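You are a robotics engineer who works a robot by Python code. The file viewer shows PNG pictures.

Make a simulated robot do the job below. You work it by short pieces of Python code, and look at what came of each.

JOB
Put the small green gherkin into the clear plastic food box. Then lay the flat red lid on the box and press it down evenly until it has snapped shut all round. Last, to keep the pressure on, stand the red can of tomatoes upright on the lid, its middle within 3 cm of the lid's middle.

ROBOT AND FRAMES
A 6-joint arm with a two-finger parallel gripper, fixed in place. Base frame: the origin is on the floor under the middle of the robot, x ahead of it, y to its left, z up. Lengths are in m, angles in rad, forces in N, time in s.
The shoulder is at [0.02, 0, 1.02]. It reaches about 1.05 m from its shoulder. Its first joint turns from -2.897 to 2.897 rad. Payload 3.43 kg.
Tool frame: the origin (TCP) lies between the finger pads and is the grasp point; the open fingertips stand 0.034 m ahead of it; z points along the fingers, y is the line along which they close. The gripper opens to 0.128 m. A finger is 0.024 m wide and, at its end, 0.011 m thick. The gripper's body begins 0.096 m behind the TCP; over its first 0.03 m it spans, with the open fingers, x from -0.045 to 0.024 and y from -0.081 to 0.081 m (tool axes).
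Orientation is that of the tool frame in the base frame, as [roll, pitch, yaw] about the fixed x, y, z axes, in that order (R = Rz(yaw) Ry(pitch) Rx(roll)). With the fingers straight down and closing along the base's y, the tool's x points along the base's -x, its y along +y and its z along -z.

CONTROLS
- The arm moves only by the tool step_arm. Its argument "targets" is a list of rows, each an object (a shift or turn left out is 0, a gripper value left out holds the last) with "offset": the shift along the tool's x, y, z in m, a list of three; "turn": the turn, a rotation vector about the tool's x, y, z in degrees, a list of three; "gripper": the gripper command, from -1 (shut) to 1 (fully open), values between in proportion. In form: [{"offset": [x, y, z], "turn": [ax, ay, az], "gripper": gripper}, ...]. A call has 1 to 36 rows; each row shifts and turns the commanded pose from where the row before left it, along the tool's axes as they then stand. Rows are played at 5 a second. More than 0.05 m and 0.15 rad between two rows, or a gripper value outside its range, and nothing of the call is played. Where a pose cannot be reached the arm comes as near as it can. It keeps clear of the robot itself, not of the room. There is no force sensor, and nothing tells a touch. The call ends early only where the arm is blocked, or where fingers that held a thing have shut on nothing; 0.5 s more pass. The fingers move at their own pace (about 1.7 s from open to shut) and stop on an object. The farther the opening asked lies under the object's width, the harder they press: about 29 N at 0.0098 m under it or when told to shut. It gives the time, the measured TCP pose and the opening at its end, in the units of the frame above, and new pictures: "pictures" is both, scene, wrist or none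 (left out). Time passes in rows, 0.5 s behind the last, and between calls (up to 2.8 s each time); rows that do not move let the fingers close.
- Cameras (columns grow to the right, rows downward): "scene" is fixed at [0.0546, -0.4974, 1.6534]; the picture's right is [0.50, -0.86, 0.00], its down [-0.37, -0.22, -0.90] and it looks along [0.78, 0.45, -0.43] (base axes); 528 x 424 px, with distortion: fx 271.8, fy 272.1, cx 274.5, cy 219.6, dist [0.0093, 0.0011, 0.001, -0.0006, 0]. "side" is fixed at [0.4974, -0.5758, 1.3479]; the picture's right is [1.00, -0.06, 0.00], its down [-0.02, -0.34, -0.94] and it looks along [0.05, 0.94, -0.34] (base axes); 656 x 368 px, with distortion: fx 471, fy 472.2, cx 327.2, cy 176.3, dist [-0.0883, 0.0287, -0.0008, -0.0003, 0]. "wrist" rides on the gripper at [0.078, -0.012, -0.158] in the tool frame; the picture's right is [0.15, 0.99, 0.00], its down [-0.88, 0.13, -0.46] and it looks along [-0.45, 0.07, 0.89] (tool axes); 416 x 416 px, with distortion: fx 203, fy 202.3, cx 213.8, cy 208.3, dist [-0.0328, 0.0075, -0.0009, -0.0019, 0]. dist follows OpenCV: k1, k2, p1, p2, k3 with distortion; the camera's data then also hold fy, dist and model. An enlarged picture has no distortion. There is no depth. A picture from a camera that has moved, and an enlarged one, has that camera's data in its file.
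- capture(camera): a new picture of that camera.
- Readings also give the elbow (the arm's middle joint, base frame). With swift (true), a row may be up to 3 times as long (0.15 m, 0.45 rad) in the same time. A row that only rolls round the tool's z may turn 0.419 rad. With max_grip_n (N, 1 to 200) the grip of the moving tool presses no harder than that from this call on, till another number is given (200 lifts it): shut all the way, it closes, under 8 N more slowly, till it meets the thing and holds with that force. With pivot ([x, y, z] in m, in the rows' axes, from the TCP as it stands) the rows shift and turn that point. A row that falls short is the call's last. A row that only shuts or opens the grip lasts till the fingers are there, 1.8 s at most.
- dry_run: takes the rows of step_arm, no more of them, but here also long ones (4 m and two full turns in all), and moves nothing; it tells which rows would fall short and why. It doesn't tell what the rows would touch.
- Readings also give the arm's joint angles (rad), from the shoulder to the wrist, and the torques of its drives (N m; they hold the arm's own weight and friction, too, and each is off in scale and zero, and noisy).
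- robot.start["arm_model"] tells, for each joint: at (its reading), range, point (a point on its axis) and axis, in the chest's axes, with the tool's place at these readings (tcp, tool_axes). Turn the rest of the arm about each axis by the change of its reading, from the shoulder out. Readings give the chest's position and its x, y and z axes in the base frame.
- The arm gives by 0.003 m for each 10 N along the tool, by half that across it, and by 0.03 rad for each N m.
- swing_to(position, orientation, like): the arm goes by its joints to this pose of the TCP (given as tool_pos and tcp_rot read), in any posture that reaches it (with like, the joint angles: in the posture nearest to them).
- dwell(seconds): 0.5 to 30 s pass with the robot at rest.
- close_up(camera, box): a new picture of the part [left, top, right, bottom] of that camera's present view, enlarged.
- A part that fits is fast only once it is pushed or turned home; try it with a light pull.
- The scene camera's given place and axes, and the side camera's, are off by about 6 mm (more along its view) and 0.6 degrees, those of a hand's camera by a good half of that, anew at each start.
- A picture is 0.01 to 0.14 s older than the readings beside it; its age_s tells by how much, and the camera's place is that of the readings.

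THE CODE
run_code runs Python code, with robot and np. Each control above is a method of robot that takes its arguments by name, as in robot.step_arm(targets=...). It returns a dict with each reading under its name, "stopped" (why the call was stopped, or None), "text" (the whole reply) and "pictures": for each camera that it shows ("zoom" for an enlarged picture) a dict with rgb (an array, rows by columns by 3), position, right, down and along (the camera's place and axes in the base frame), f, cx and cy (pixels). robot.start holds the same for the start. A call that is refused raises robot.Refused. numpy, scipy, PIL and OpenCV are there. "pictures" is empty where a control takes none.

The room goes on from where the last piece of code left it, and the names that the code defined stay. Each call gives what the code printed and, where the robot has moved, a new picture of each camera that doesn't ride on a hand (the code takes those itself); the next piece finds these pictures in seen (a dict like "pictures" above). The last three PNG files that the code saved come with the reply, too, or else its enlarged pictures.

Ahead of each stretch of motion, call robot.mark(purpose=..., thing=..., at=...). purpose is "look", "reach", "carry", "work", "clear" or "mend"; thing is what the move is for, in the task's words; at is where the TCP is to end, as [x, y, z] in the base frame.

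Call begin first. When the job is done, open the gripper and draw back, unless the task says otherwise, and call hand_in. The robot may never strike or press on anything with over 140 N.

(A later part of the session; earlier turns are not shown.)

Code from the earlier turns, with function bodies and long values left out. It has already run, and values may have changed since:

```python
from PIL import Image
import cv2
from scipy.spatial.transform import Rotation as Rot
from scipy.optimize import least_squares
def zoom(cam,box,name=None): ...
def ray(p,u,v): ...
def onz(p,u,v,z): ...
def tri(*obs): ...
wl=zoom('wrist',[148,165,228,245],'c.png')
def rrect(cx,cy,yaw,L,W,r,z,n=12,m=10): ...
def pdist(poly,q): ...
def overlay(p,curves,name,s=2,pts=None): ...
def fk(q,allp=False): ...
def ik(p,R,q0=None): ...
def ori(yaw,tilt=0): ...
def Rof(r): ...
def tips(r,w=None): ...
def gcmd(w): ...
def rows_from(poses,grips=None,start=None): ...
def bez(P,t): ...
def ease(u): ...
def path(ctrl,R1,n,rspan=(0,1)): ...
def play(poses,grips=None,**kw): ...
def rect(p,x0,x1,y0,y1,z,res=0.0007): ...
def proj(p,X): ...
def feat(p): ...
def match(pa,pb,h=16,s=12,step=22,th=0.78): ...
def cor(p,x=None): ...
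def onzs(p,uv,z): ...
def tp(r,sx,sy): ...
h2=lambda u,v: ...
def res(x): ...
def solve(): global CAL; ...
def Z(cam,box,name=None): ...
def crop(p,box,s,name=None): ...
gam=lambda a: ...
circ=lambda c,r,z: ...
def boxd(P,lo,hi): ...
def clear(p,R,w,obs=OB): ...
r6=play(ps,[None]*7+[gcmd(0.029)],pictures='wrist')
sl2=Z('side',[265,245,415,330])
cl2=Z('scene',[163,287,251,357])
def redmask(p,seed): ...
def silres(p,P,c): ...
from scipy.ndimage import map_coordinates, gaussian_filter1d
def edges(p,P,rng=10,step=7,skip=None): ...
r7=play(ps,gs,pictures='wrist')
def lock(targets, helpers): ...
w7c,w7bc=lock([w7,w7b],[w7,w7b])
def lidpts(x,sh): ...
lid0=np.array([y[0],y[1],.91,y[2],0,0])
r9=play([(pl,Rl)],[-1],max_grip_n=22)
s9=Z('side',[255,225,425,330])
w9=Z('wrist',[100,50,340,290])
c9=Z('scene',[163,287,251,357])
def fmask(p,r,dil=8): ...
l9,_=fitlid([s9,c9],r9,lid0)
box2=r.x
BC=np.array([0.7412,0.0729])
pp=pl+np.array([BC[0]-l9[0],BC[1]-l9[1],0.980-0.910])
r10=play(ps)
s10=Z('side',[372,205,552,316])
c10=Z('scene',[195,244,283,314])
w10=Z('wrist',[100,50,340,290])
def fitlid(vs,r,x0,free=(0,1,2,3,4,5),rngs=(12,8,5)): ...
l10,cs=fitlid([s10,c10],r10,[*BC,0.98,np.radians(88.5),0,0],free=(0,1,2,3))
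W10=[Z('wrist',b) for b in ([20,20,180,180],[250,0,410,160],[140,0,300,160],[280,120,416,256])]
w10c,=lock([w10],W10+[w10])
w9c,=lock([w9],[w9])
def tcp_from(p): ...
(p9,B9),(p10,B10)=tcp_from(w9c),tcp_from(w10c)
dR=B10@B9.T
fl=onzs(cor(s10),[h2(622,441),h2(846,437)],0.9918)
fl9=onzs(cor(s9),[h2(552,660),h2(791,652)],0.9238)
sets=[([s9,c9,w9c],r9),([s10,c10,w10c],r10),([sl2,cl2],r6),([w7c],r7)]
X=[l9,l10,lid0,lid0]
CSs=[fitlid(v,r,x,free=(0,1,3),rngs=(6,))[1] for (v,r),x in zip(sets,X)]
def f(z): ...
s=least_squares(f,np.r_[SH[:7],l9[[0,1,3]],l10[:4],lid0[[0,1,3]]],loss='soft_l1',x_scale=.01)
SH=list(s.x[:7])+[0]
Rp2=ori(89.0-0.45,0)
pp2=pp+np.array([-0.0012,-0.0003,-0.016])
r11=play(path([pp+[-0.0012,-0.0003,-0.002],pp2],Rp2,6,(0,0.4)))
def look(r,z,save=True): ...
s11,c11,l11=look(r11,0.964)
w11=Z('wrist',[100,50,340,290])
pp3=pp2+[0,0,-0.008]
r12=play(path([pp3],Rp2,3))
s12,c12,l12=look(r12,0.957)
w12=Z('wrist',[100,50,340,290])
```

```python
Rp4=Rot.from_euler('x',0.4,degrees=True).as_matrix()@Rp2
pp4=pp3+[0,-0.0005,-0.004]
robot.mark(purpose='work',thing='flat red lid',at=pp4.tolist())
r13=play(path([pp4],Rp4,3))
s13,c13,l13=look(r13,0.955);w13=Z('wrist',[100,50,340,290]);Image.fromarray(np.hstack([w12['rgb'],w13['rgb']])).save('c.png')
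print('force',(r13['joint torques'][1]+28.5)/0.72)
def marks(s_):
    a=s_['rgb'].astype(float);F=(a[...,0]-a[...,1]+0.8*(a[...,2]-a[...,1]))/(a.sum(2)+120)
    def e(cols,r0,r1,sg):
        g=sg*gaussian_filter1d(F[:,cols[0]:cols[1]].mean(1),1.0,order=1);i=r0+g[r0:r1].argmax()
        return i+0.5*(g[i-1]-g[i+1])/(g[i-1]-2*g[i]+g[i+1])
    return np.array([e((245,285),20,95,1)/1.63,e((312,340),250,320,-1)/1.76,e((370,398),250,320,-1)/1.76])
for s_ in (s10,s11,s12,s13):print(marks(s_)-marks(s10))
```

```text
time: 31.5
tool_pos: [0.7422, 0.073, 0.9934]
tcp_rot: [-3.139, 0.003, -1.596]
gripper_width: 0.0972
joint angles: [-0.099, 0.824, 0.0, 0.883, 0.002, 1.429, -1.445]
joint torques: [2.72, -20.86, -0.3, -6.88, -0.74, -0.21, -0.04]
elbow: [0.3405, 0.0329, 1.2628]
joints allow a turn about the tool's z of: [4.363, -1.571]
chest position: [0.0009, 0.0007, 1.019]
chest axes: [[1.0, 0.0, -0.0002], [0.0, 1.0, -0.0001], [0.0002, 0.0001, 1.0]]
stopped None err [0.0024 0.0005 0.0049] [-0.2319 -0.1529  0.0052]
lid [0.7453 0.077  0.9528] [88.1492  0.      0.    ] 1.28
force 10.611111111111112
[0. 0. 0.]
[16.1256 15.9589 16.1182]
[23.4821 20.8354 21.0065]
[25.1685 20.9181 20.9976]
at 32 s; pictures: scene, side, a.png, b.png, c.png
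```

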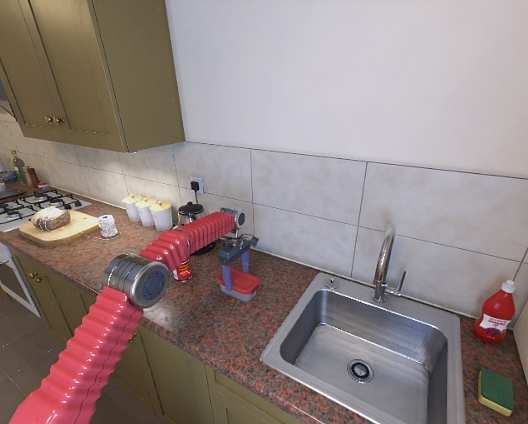

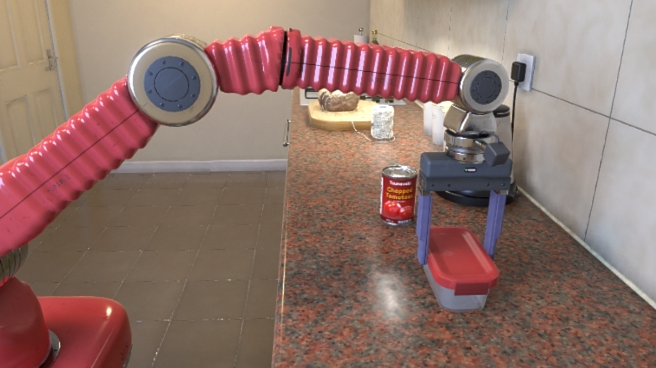

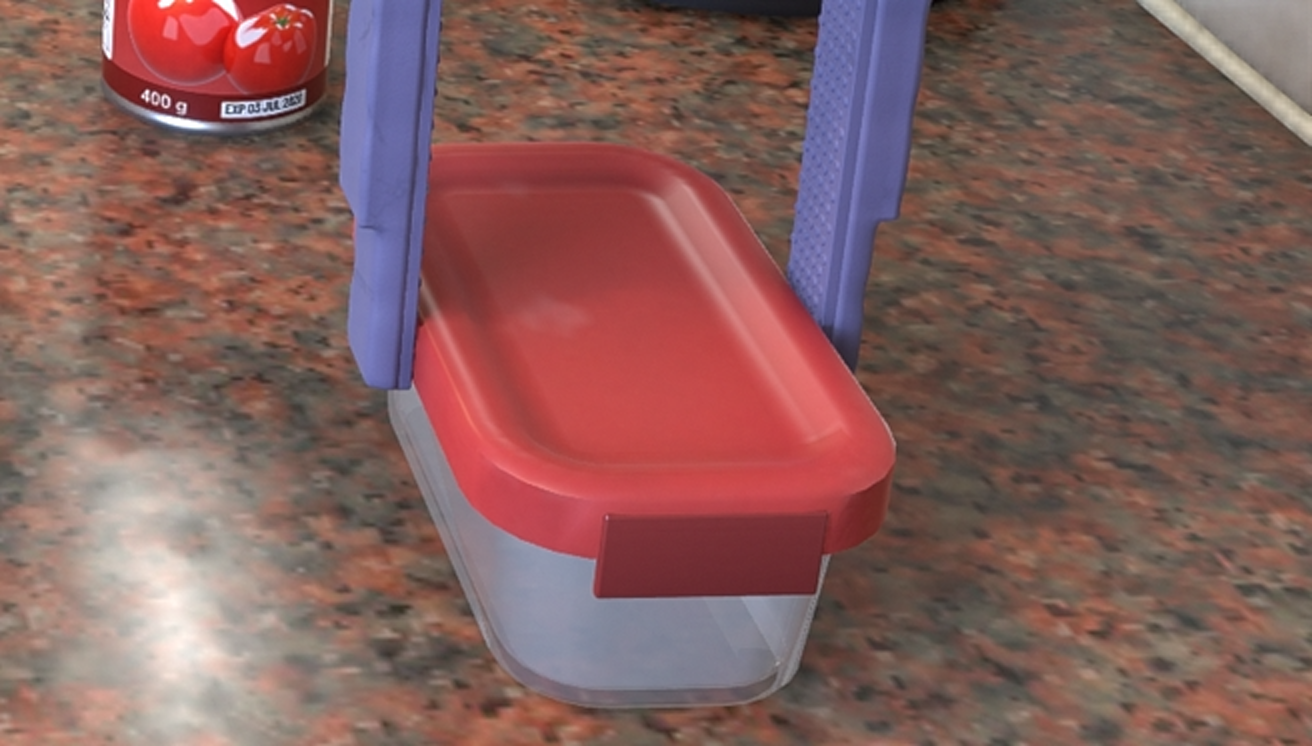

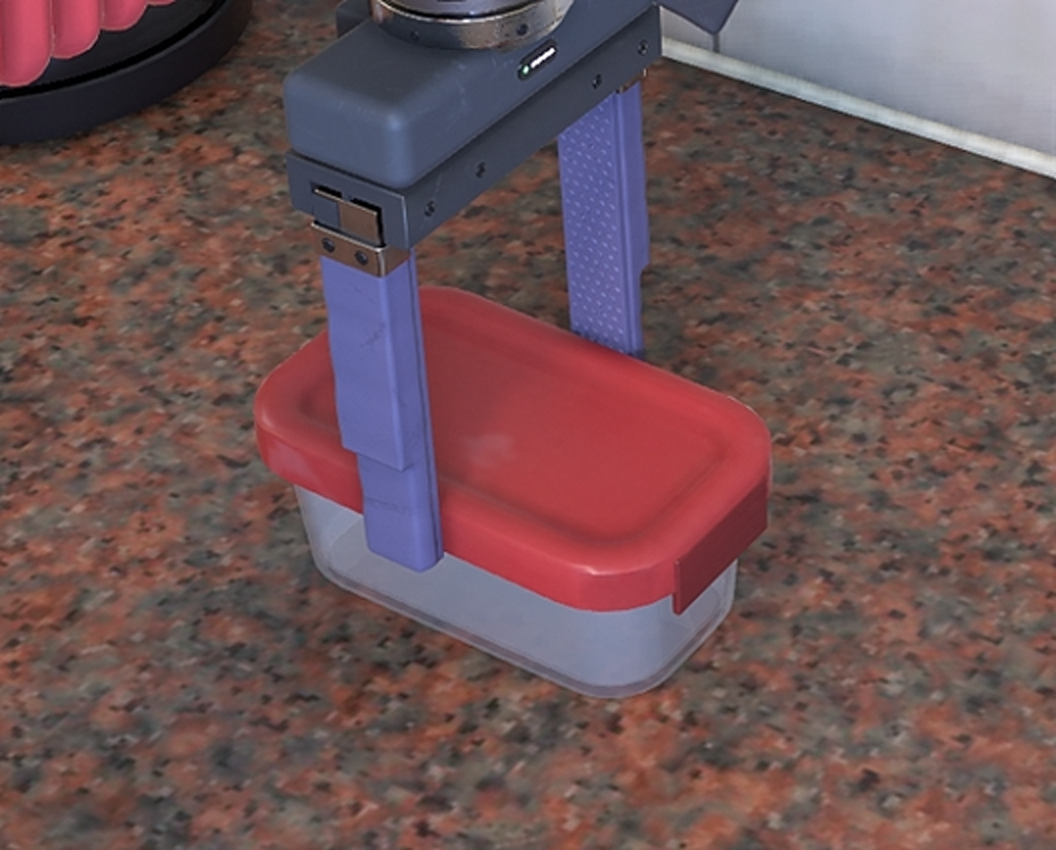

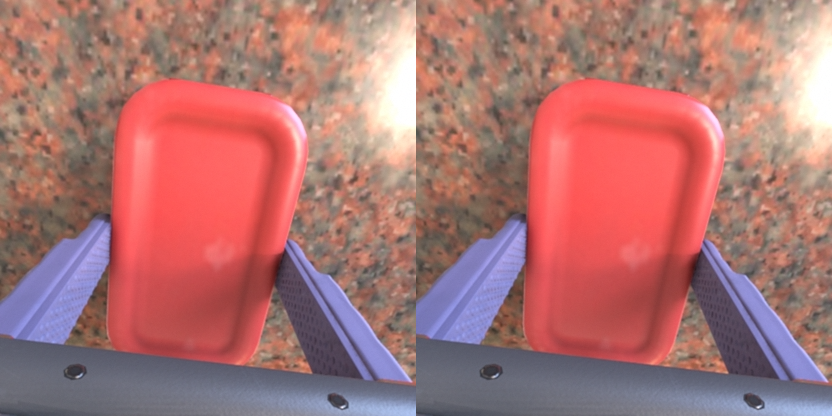

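```python
sZ=Z('side',[408,222,518,310]);cZ=Z('scene',[195,250,283,320])
def bottom_edge(p,x,idx,rng=7):
    a=p['rgb'].astype(float);F=(a[...,0]-a[...,1])
    P=lidpts(x,SH)[0];P=np.vstack([P,P[:1]]);s_=np.r_[0,np.cumsum(np.linalg.norm(np.diff(P,axis=0),axis=1))]
    T=np.arange(0,s_[-1],.002);D=np.array([np.interp(T,s_,P[:,k]) for k in range(3)]).T
    loc=(D-x[:3]);Q=proj(cor(p),D);out=[];ds=np.arange(-rng,rng+.01,.25)
    for i in range(1,len(D)-1):
        if not idx(loc[i]):continue
        e=Q[i+1]-Q[i-1];e/=np.linalg.norm(e);n=np.array([e[1],-e[0]])
        if n@(Q[i]-Q.mean(0))<0:n=-n
        pr=np.mean([map_coordinates(F,(Q[i]+k*e+ds[:,None]*n)[:,::-1].T,order=1) for k in range(-2,3)],0)
        g=-gaussian_filter1d(pr,3,order=1);j=g.argmax()
        if 2<j<len(ds)-3:out.append(Q[i]+ds[j]*n)
    return np.array(out)
def curve3(s_,c_,x):
    A=bottom_edge(s_,x,lambda l:l[0]<-.027 and l[1]<-.016);B=bottom_edge(c_,x,lambda l:l[0]<-.027 and abs(l[1])>.016 and not .0<l[1]<.03)
    return A,B
for nm,s_,c_,x in (('11',s11,c11,l11),('13',sZ,cZ,l13)):
    A,B=curve3(s_,c_,x);z=0.963 if nm=='11' else .956
    a=onzs(cor(s_),A,z);b=onzs(cor(c_),B,z)
    print(nm,'side');print((a[::3,:2]*1000).round(1).T);print('scene');print((b[::3,:2]*1000).round(1).T)
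overlay(cor(sZ),[rrect(*box2)],'a.png');overlay(cor(cZ),[rrect(*box2)],'b.png')
Image.fromarray(np.hstack([rect(cor(p),.49,.61,-.03,.17,.928,.00025)[0][::-1] for p in (w7c,wl,w9c)])).save('c.png')
```

```text
11 side
[[694.3 694.  693.9 693.6 693.3 693.  693.  693.4 694.8 697.  700.2 704.5
  709.5 715. ]
 [ 58.3  52.3  46.4  40.4  34.3  28.3  22.5  16.9  11.6   6.3   1.4  -2.6
   -5.7  -7.9]]
scene
[[715.2 709.5 705.7 703.2 701.5 700.3 699.9 699.7 699.2 699.  698.5 695.1
  694.9 694.3 694.  693.6 693.1 693.2 693.6 695.1 697.9 701.6 706.3 711.8]
 [162.6 157.1 152.  147.5 143.  137.9 132.2 126.2 120.1 114.1 108.   55.4
   49.5  43.3  37.3  31.2  25.2  19.3  13.3   7.4   2.1  -2.7  -6.3  -9. ]]
13 side
[[695.1 694.9 694.9 694.7 694.5 694.4 694.9 696.2 697.5 699.7 702.3 706.5
  709.6 715.5]
 [ 55.   49.1  43.2  37.2  31.3  25.4  19.9  15.2  10.3   5.3  -0.3  -4.1
  -11.4 -12.7]]
scene
[[714.5 708.9 705.  702.8 701.6 700.7 700.3 700.1 699.9 699.7 699.5 697.5
  697.1 696.9 696.7 696.5 696.3 696.6 697.2 699.1 701.9 705.5 709.8 714.7]
 [161.5 155.2 150.7 146.1 141.7 136.9 131.2 125.2 119.2 113.2 107.2  55.2
   49.1  43.1  37.2  31.2  25.2  19.5  14.    8.9   4.1  -0.1  -3.7  -6.1]]
at 32 s; pictures: a.png, b.png, c.png
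```

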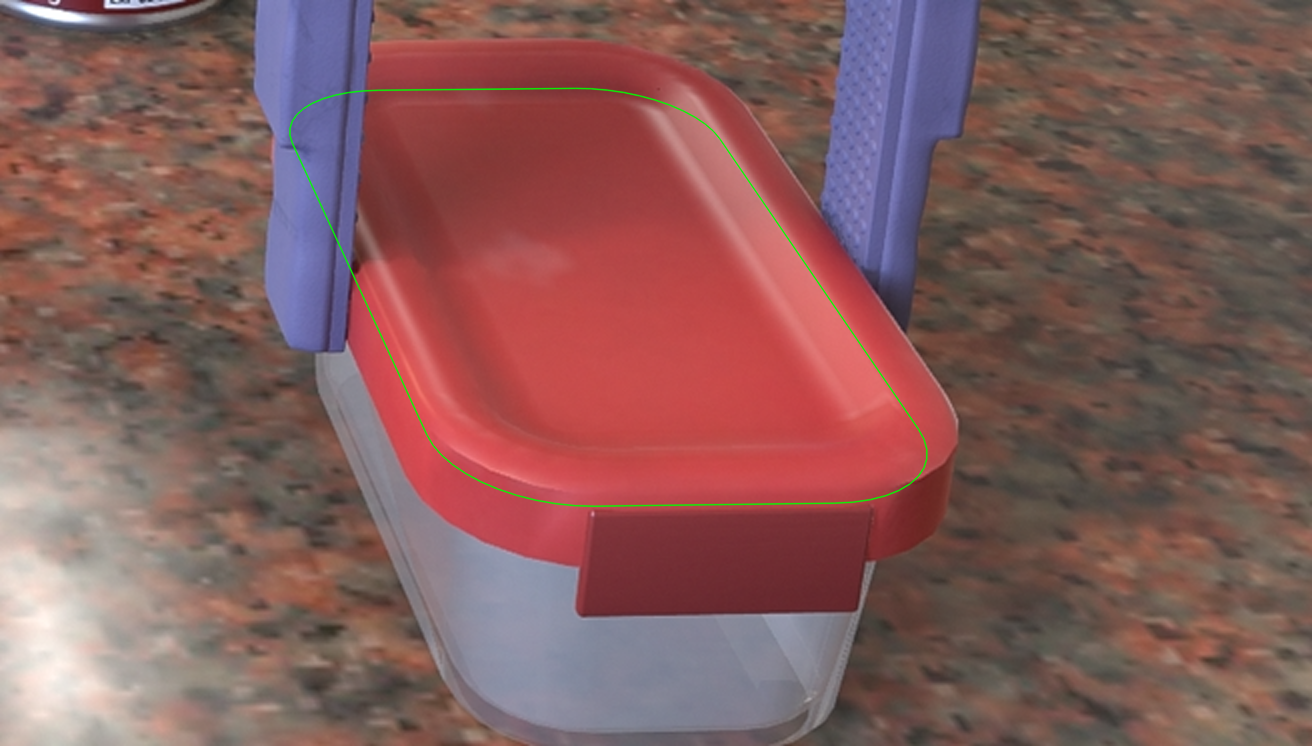

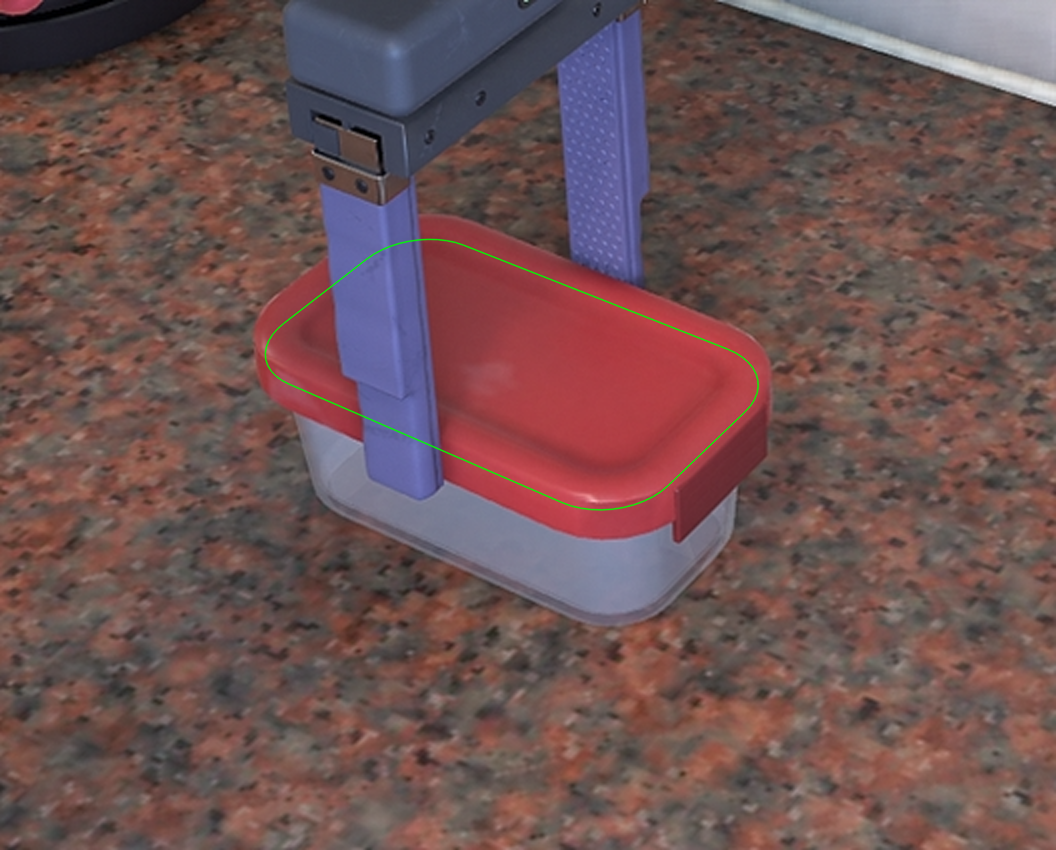

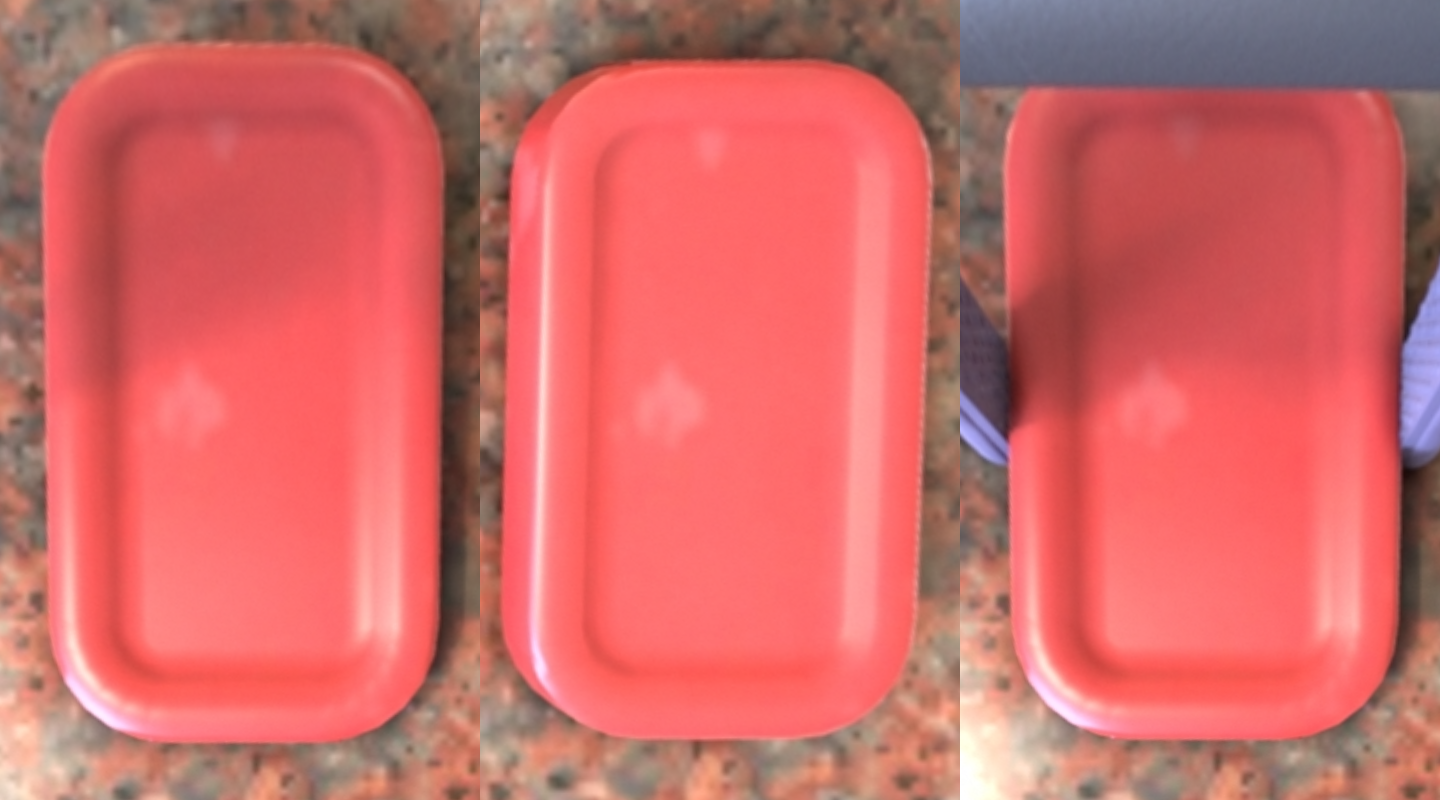

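```python
pp5=pp4+[0.0003,0.0005,-0.012]
robot.mark(purpose='work',thing='flat red lid',at=pp5.tolist())
r14=play(path([pp5],Rp2,6),max_grip_n=200)
s14,c14,l14=look(r14,0.953);w14=Z('wrist',[100,50,340,290]);Image.fromarray(np.hstack([w13['rgb'],w14['rgb']])).save('c.png')
print('force',(r14['joint torques'][1]+28.5)/0.72)
for s_ in (s13,s14):print(marks(s_)-marks(s10))
```

```text
time: 32.9
tool_pos: [0.7398, 0.0729, 0.9926]
tcp_rot: [-3.137, -0.002, -1.596]
gripper_width: 0.0969
joint angles: [-0.103, 0.827, 0.0, 0.883, -0.003, 1.428, -1.443]
joint torques: [0.11, -7.63, -0.32, 0.36, -0.14, -0.94, 0.01]
elbow: [0.3391, 0.0318, 1.2623]
joints allow a turn about the tool's z of: [4.363, -1.571]
chest position: [0.0005, -0.0006, 1.0191]
chest axes: [[1.0, 0.0, 0.0005], [0.0, 1.0, 0.0], [-0.0005, 0.0, 1.0]]
stopped None err [-0.0003 -0.0001  0.0161] [-0.1212 -0.2602  0.0062]
lid [0.7457 0.0762 0.9506] [88.8297  0.      0.    ] 0.76
force 28.986111111111114
[25.1685 20.9181 20.9976]
[27.9201 20.4757 20.5306]
at 33 s; pictures: scene, side, a.png, b.png, c.png
```

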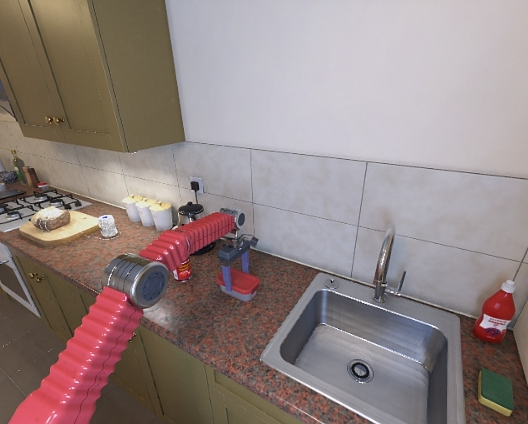

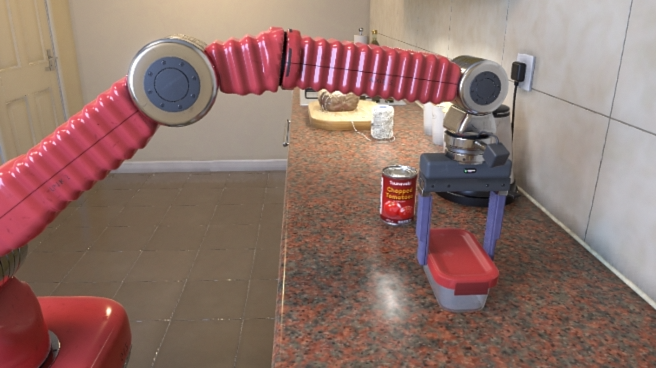

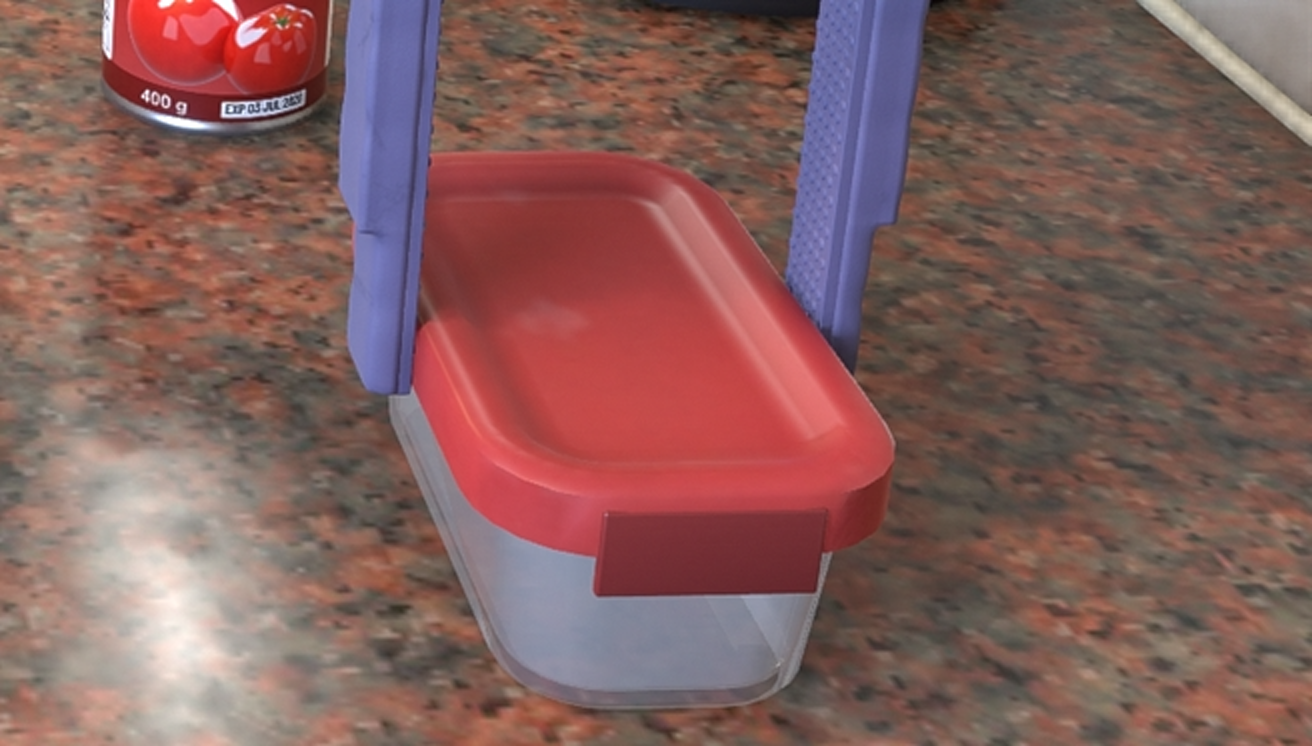

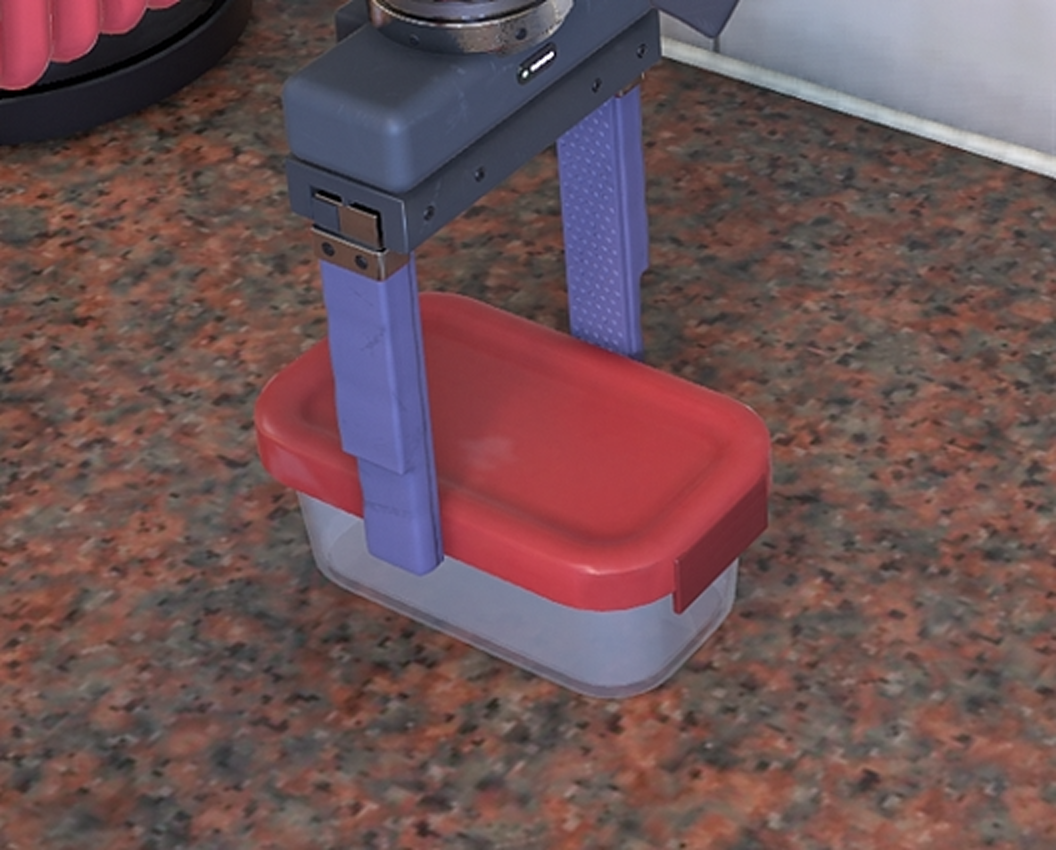

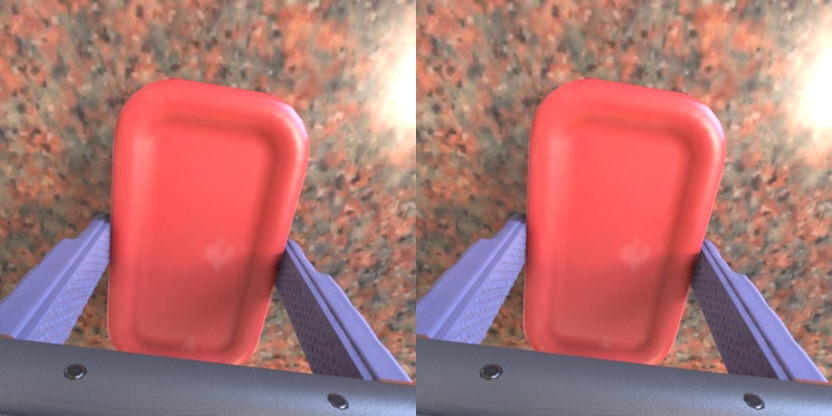

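```python
pp6=pp5+[0,0,-0.009]
robot.mark(purpose='work',thing='flat red lid',at=pp6.tolist())
r15=play(path([pp6],Rp2,3))
s15,c15,l15=look(r15,0.951);w15=Z('wrist',[100,50,340,290]);Image.fromarray(np.hstack([w14['rgb'],w15['rgb']])).save('c.png')
print('force',(r15['joint torques'][1]+28.5)/0.72)
for s_ in (s14,s15):print(marks(s_)-marks(s10))
```

```text
time: 33.8
tool_pos: [0.7407, 0.0744, 0.9844]
tcp_rot: [-3.137, -0.004, -1.594]
gripper_width: 0.097
joint angles: [-0.103, 0.829, 0.0, 0.901, -0.003, 1.408, -1.445]
joint torques: [0.69, -8.59, -0.11, 0.45, -0.39, -0.3, 0.08]
elbow: [0.3391, 0.0318, 1.2623]
joints allow a turn about the tool's z of: [4.363, -1.571]
chest position: [0.0007, -0.0006, 1.0191]
chest axes: [[1.0, 0.0, 0.0003], [0.0, 1.0, 0.0], [-0.0003, 0.0, 1.0]]
stopped None err [0.0006 0.0014 0.0169] [-0.2355 -0.2575  0.1211]
lid [0.7462 0.0761 0.9506] [88.9424  0.      0.    ] 0.73
force 27.65277777777778
[27.9201 20.4757 20.5306]
[27.9033 20.4781 20.5652]
at 34 s; pictures: scene, side, a.png, b.png, c.png
```

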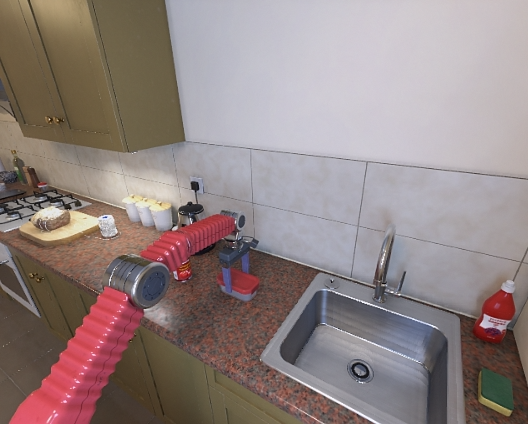

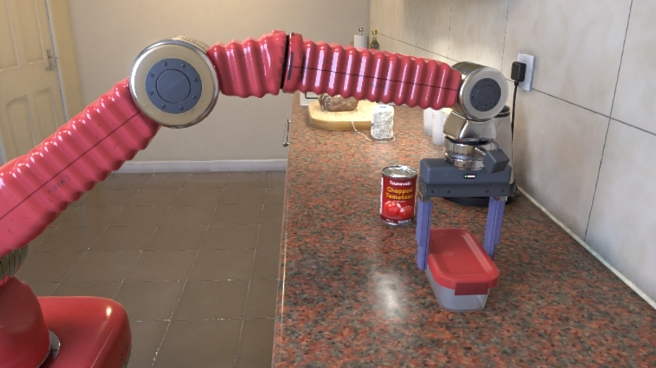

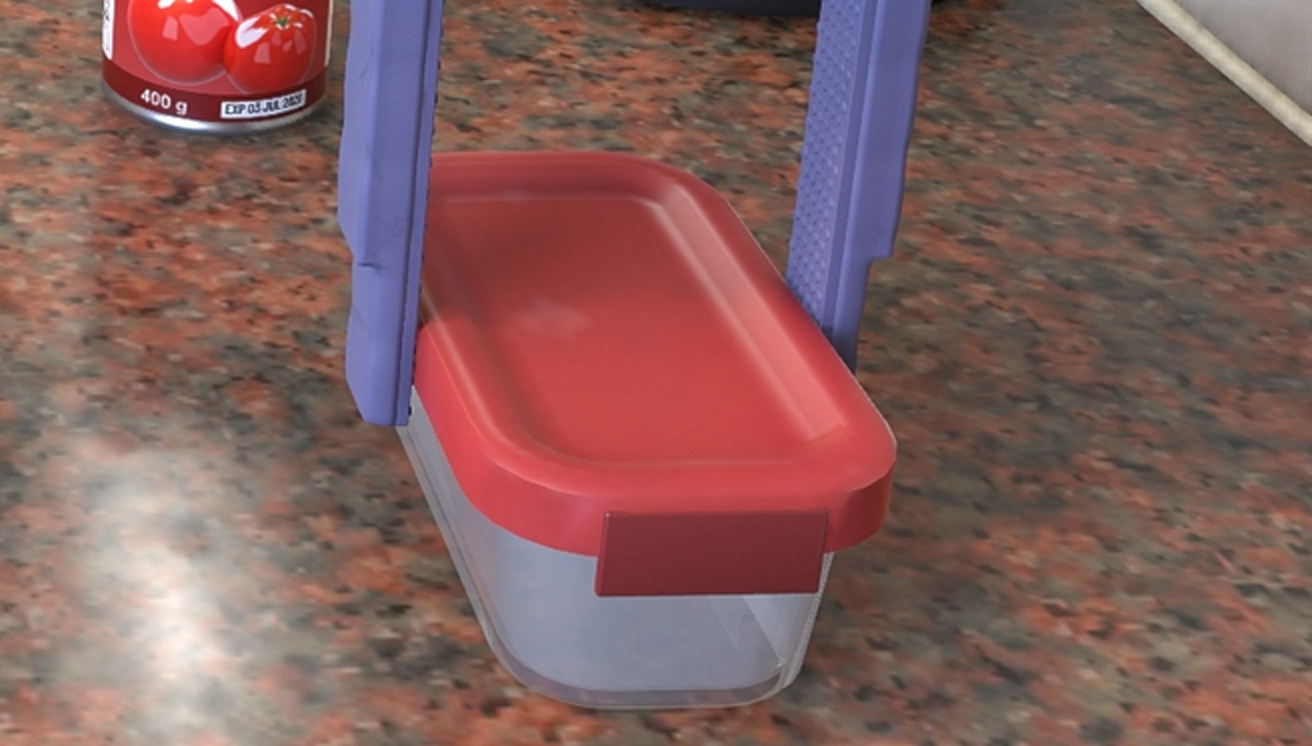

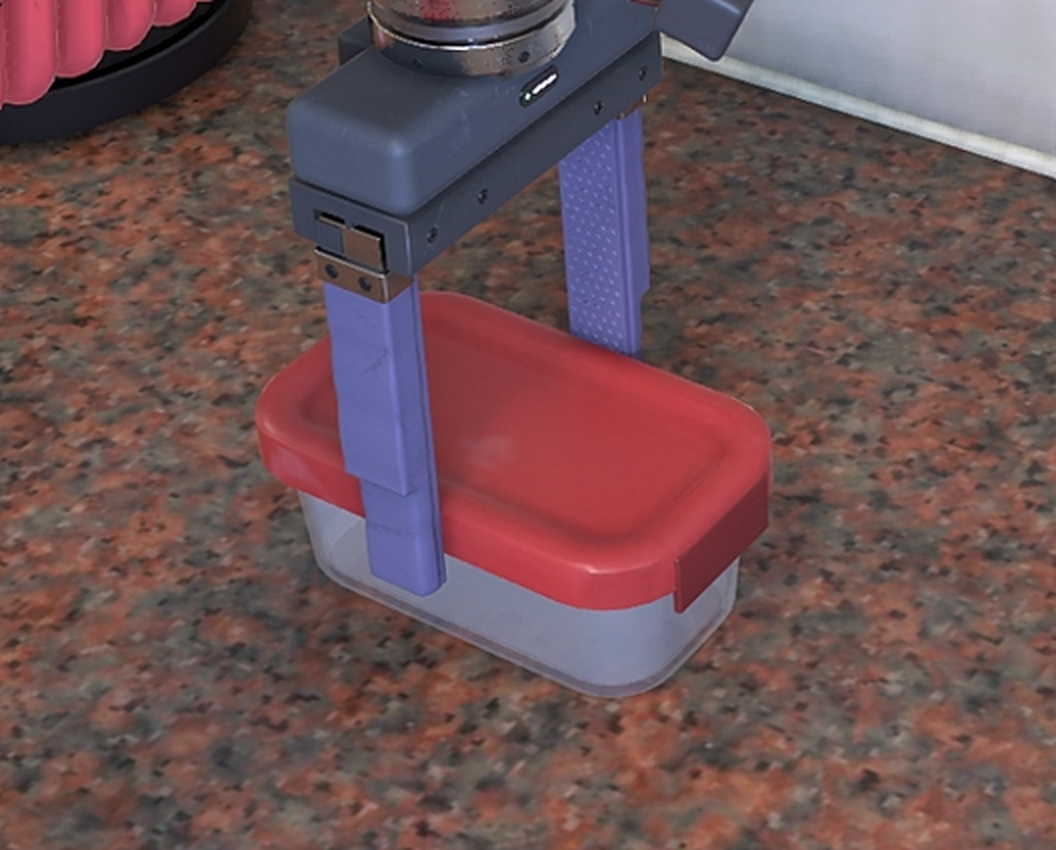

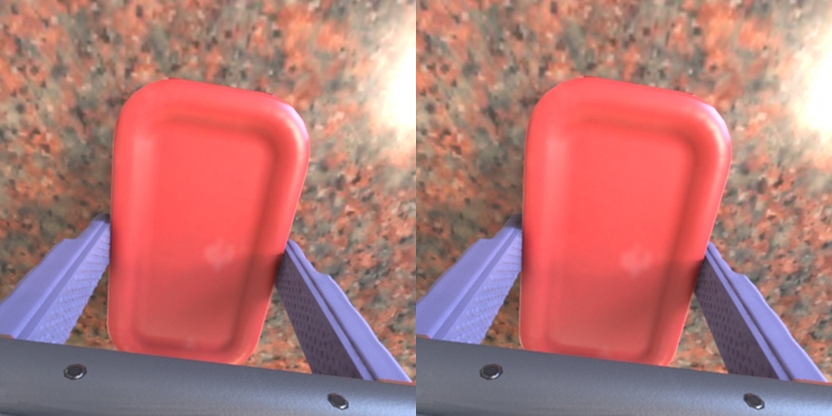

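```python
pp7=pp6.copy();pp7[2]=0.9842+0.006
robot.mark(purpose='work',thing='flat red lid',at=pp7.tolist())
r16=play(path([pp7],Rp2,5))
s16,c16,l16=look(r16,0.957)
print('force',(r16['joint torques'][1]+28.5)/0.72)
for s_ in (s15,s16):print(marks(s_)-marks(s10))
Image.fromarray(cv2.resize(np.hstack([s15['rgb'][:,160:470],s16['rgb'][:,160:470]]),None,fx=2,fy=2)).save('c.png')
```

```text
time: 35.1
tool_pos: [0.7419, 0.0738, 0.9902]
tcp_rot: [3.14, -0.007, -1.598]
gripper_width: 0.0969
joint angles: [-0.103, 0.831, 0.0, 0.878, -0.005, 1.435, -1.442]
joint torques: [0.13, -28.64, -0.12, -10.81, -0.08, 0.08, -0.03]
elbow: [0.3381, 0.0337, 1.2595]
joints allow a turn about the tool's z of: [4.363, -1.571]
chest position: [0.0001, -0.0, 1.019]
chest axes: [[1.0, 0.0, -0.0006], [0.0, 1.0, 0.0], [0.0006, 0.0, 1.0]]
stopped None err [0.0018 0.0008 0.    ] [-0.3985  0.1017 -0.109 ]
lid [0.7468 0.0758 0.9571] [89.0134  0.      0.    ] 0.92
force -0.19444444444444525
[27.9033 20.4781 20.5652]
[21.0273 12.9946 13.383 ]
at 35 s; pictures: scene, side, a.png, b.png, c.png
```

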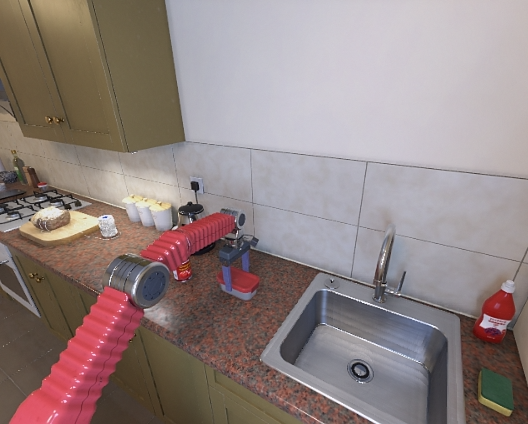

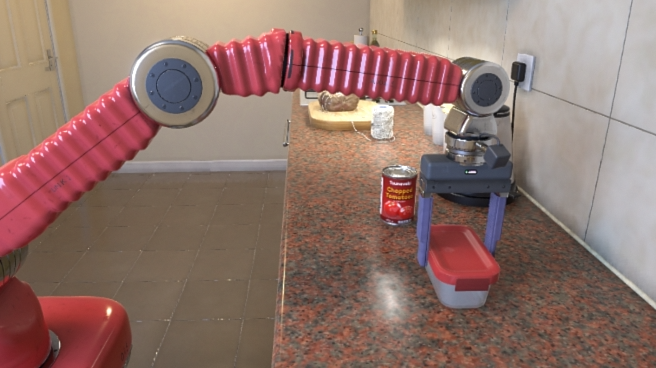

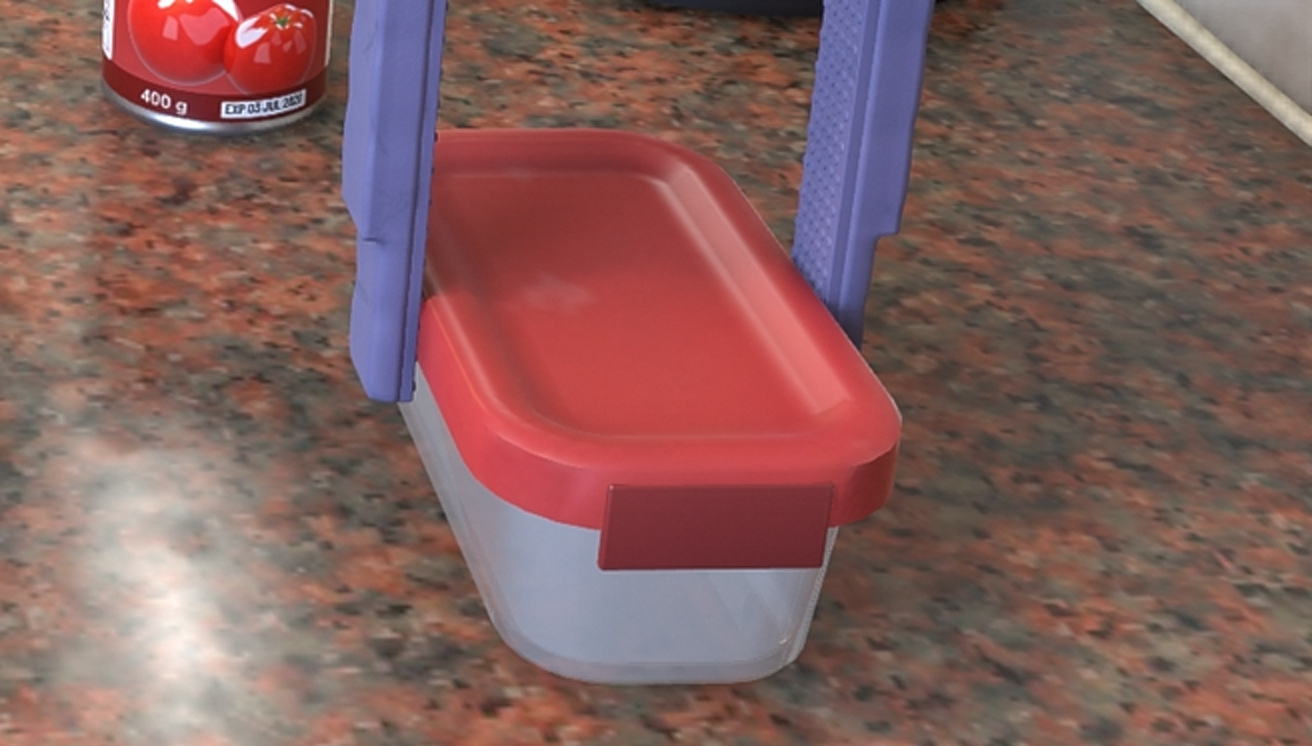

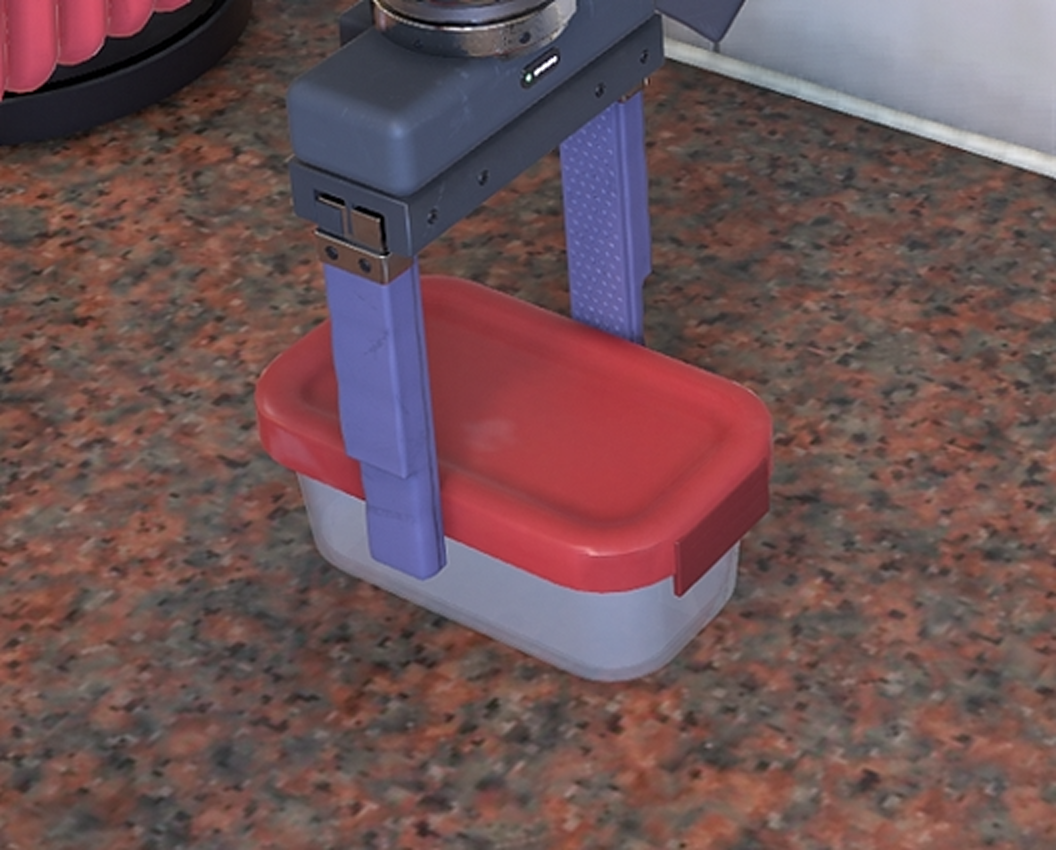

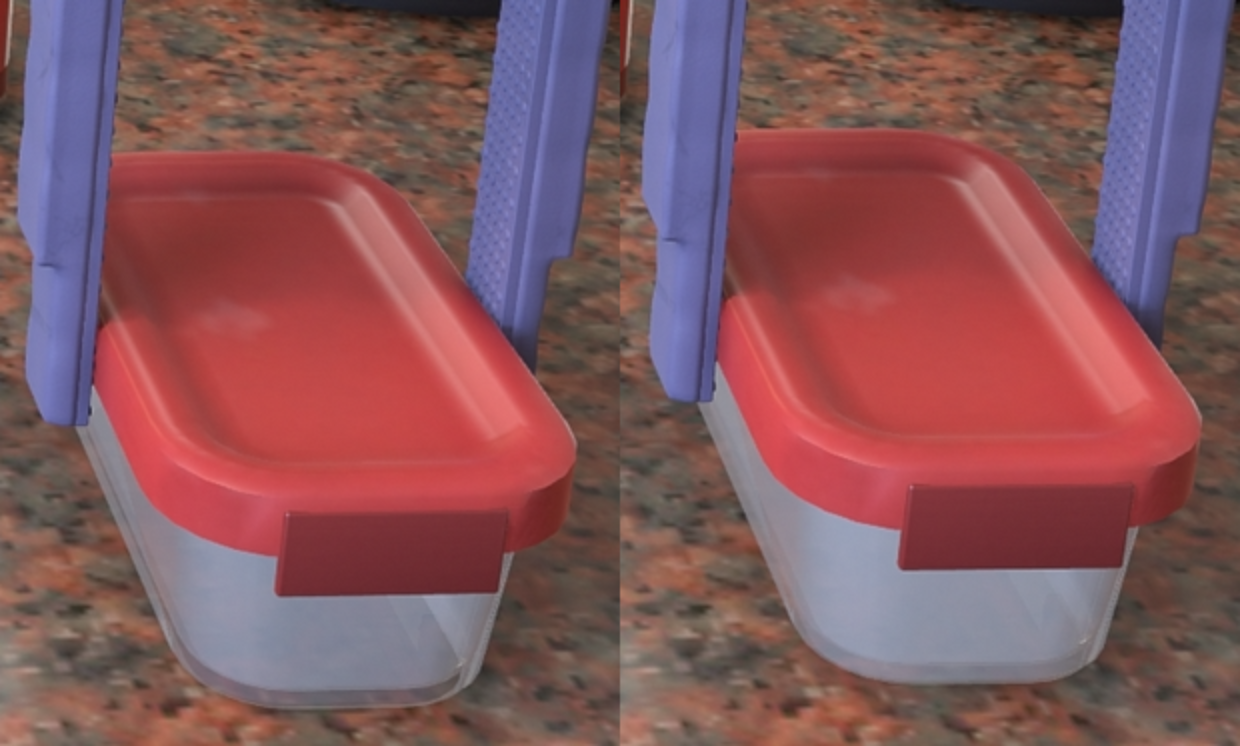

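```python
pp8=pp7+[0,0,-0.0075]
robot.mark(purpose='clear',thing='flat red lid',at=pp8.tolist())
r17=play(path([pp8],Rp2,3)+[(pp8,Rp2)],[None]*3+[gcmd(0.122)])
s17,c17,l17=look(r17,0.951);w17=Z('wrist',[90,50,350,310])
print(marks(s17)-marks(s10))
xx=np.array([.742,.073,.957,np.radians(88.5),0,0])
A,B=curve3(s17,c17,xx)
for z in (.958,):
    a=onzs(cor(s17),A,z);b=onzs(cor(c17),B,z)
    print('side');print((a[::3,:2]*1000).round(1).T);print('scene');print((b[::3,:2]*1000).round(1).T)
im=rect(cor(w17),.68,.80,-.03,.17,.974,.00025)[0][::-1];Image.fromarray(im).save('c.png')
sc2=Z('side',[340,150,470,235]);cc2=Z('scene',[150,225,238,295])
```

```text
time: 36.4
tool_pos: [0.74, 0.0725, 0.9821]
tcp_rot: [3.14, -0.007, -1.598]
gripper_width: 0.1221
joint angles: [-0.103, 0.833, 0.0, 0.897, -0.003, 1.415, -1.442]
joint torques: [0.27, -27.62, -0.26, -10.29, -0.1, 0.07, 0.01]
elbow: [0.3381, 0.0337, 1.2595]
joints allow a turn about the tool's z of: [4.363, -1.571]
chest position: [0.0, -0.0, 1.019]
chest axes: [[1.0, 0.0, -0.0005], [0.0, 1.0, 0.0], [0.0005, 0.0, 1.0]]
stopped None err [-0.0001 -0.0005 -0.0006] [-0.3985  0.1017 -0.109 ]
lid [0.7457 0.0758 0.951 ] [88.9643  0.      0.    ] 0.61
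[27.8527 20.4255 20.5631]
side
[[693.8 693.7 693.5 693.5 693.3 693.2 693.5 694.4 696.  698.4 701.5 705.8
  710.7]
 [ 54.7  48.8  42.8  36.9  30.9  24.9  19.2  14.2   9.7   5.    0.4  -3.3
   -6.3]]
scene
[[712.7 707.1 703.1 700.1 698.3 697.3 696.9 696.8 695.5 690.3 697.3 694.9
  694.9 694.7 694.6 694.4 694.2 694.8 695.8 697.8 701.1 705.1 709.6 714.6]
 [159.1 153.2 148.7 144.1 139.2 133.9 128.1 122.1 115.7 107.5 104.6  52.1
   46.2  40.2  34.2  28.2  22.2  16.5  11.1   5.9   1.4  -2.5  -5.7  -7.8]]
at 36 s; pictures: scene, side, a.png, b.png, c.png
```

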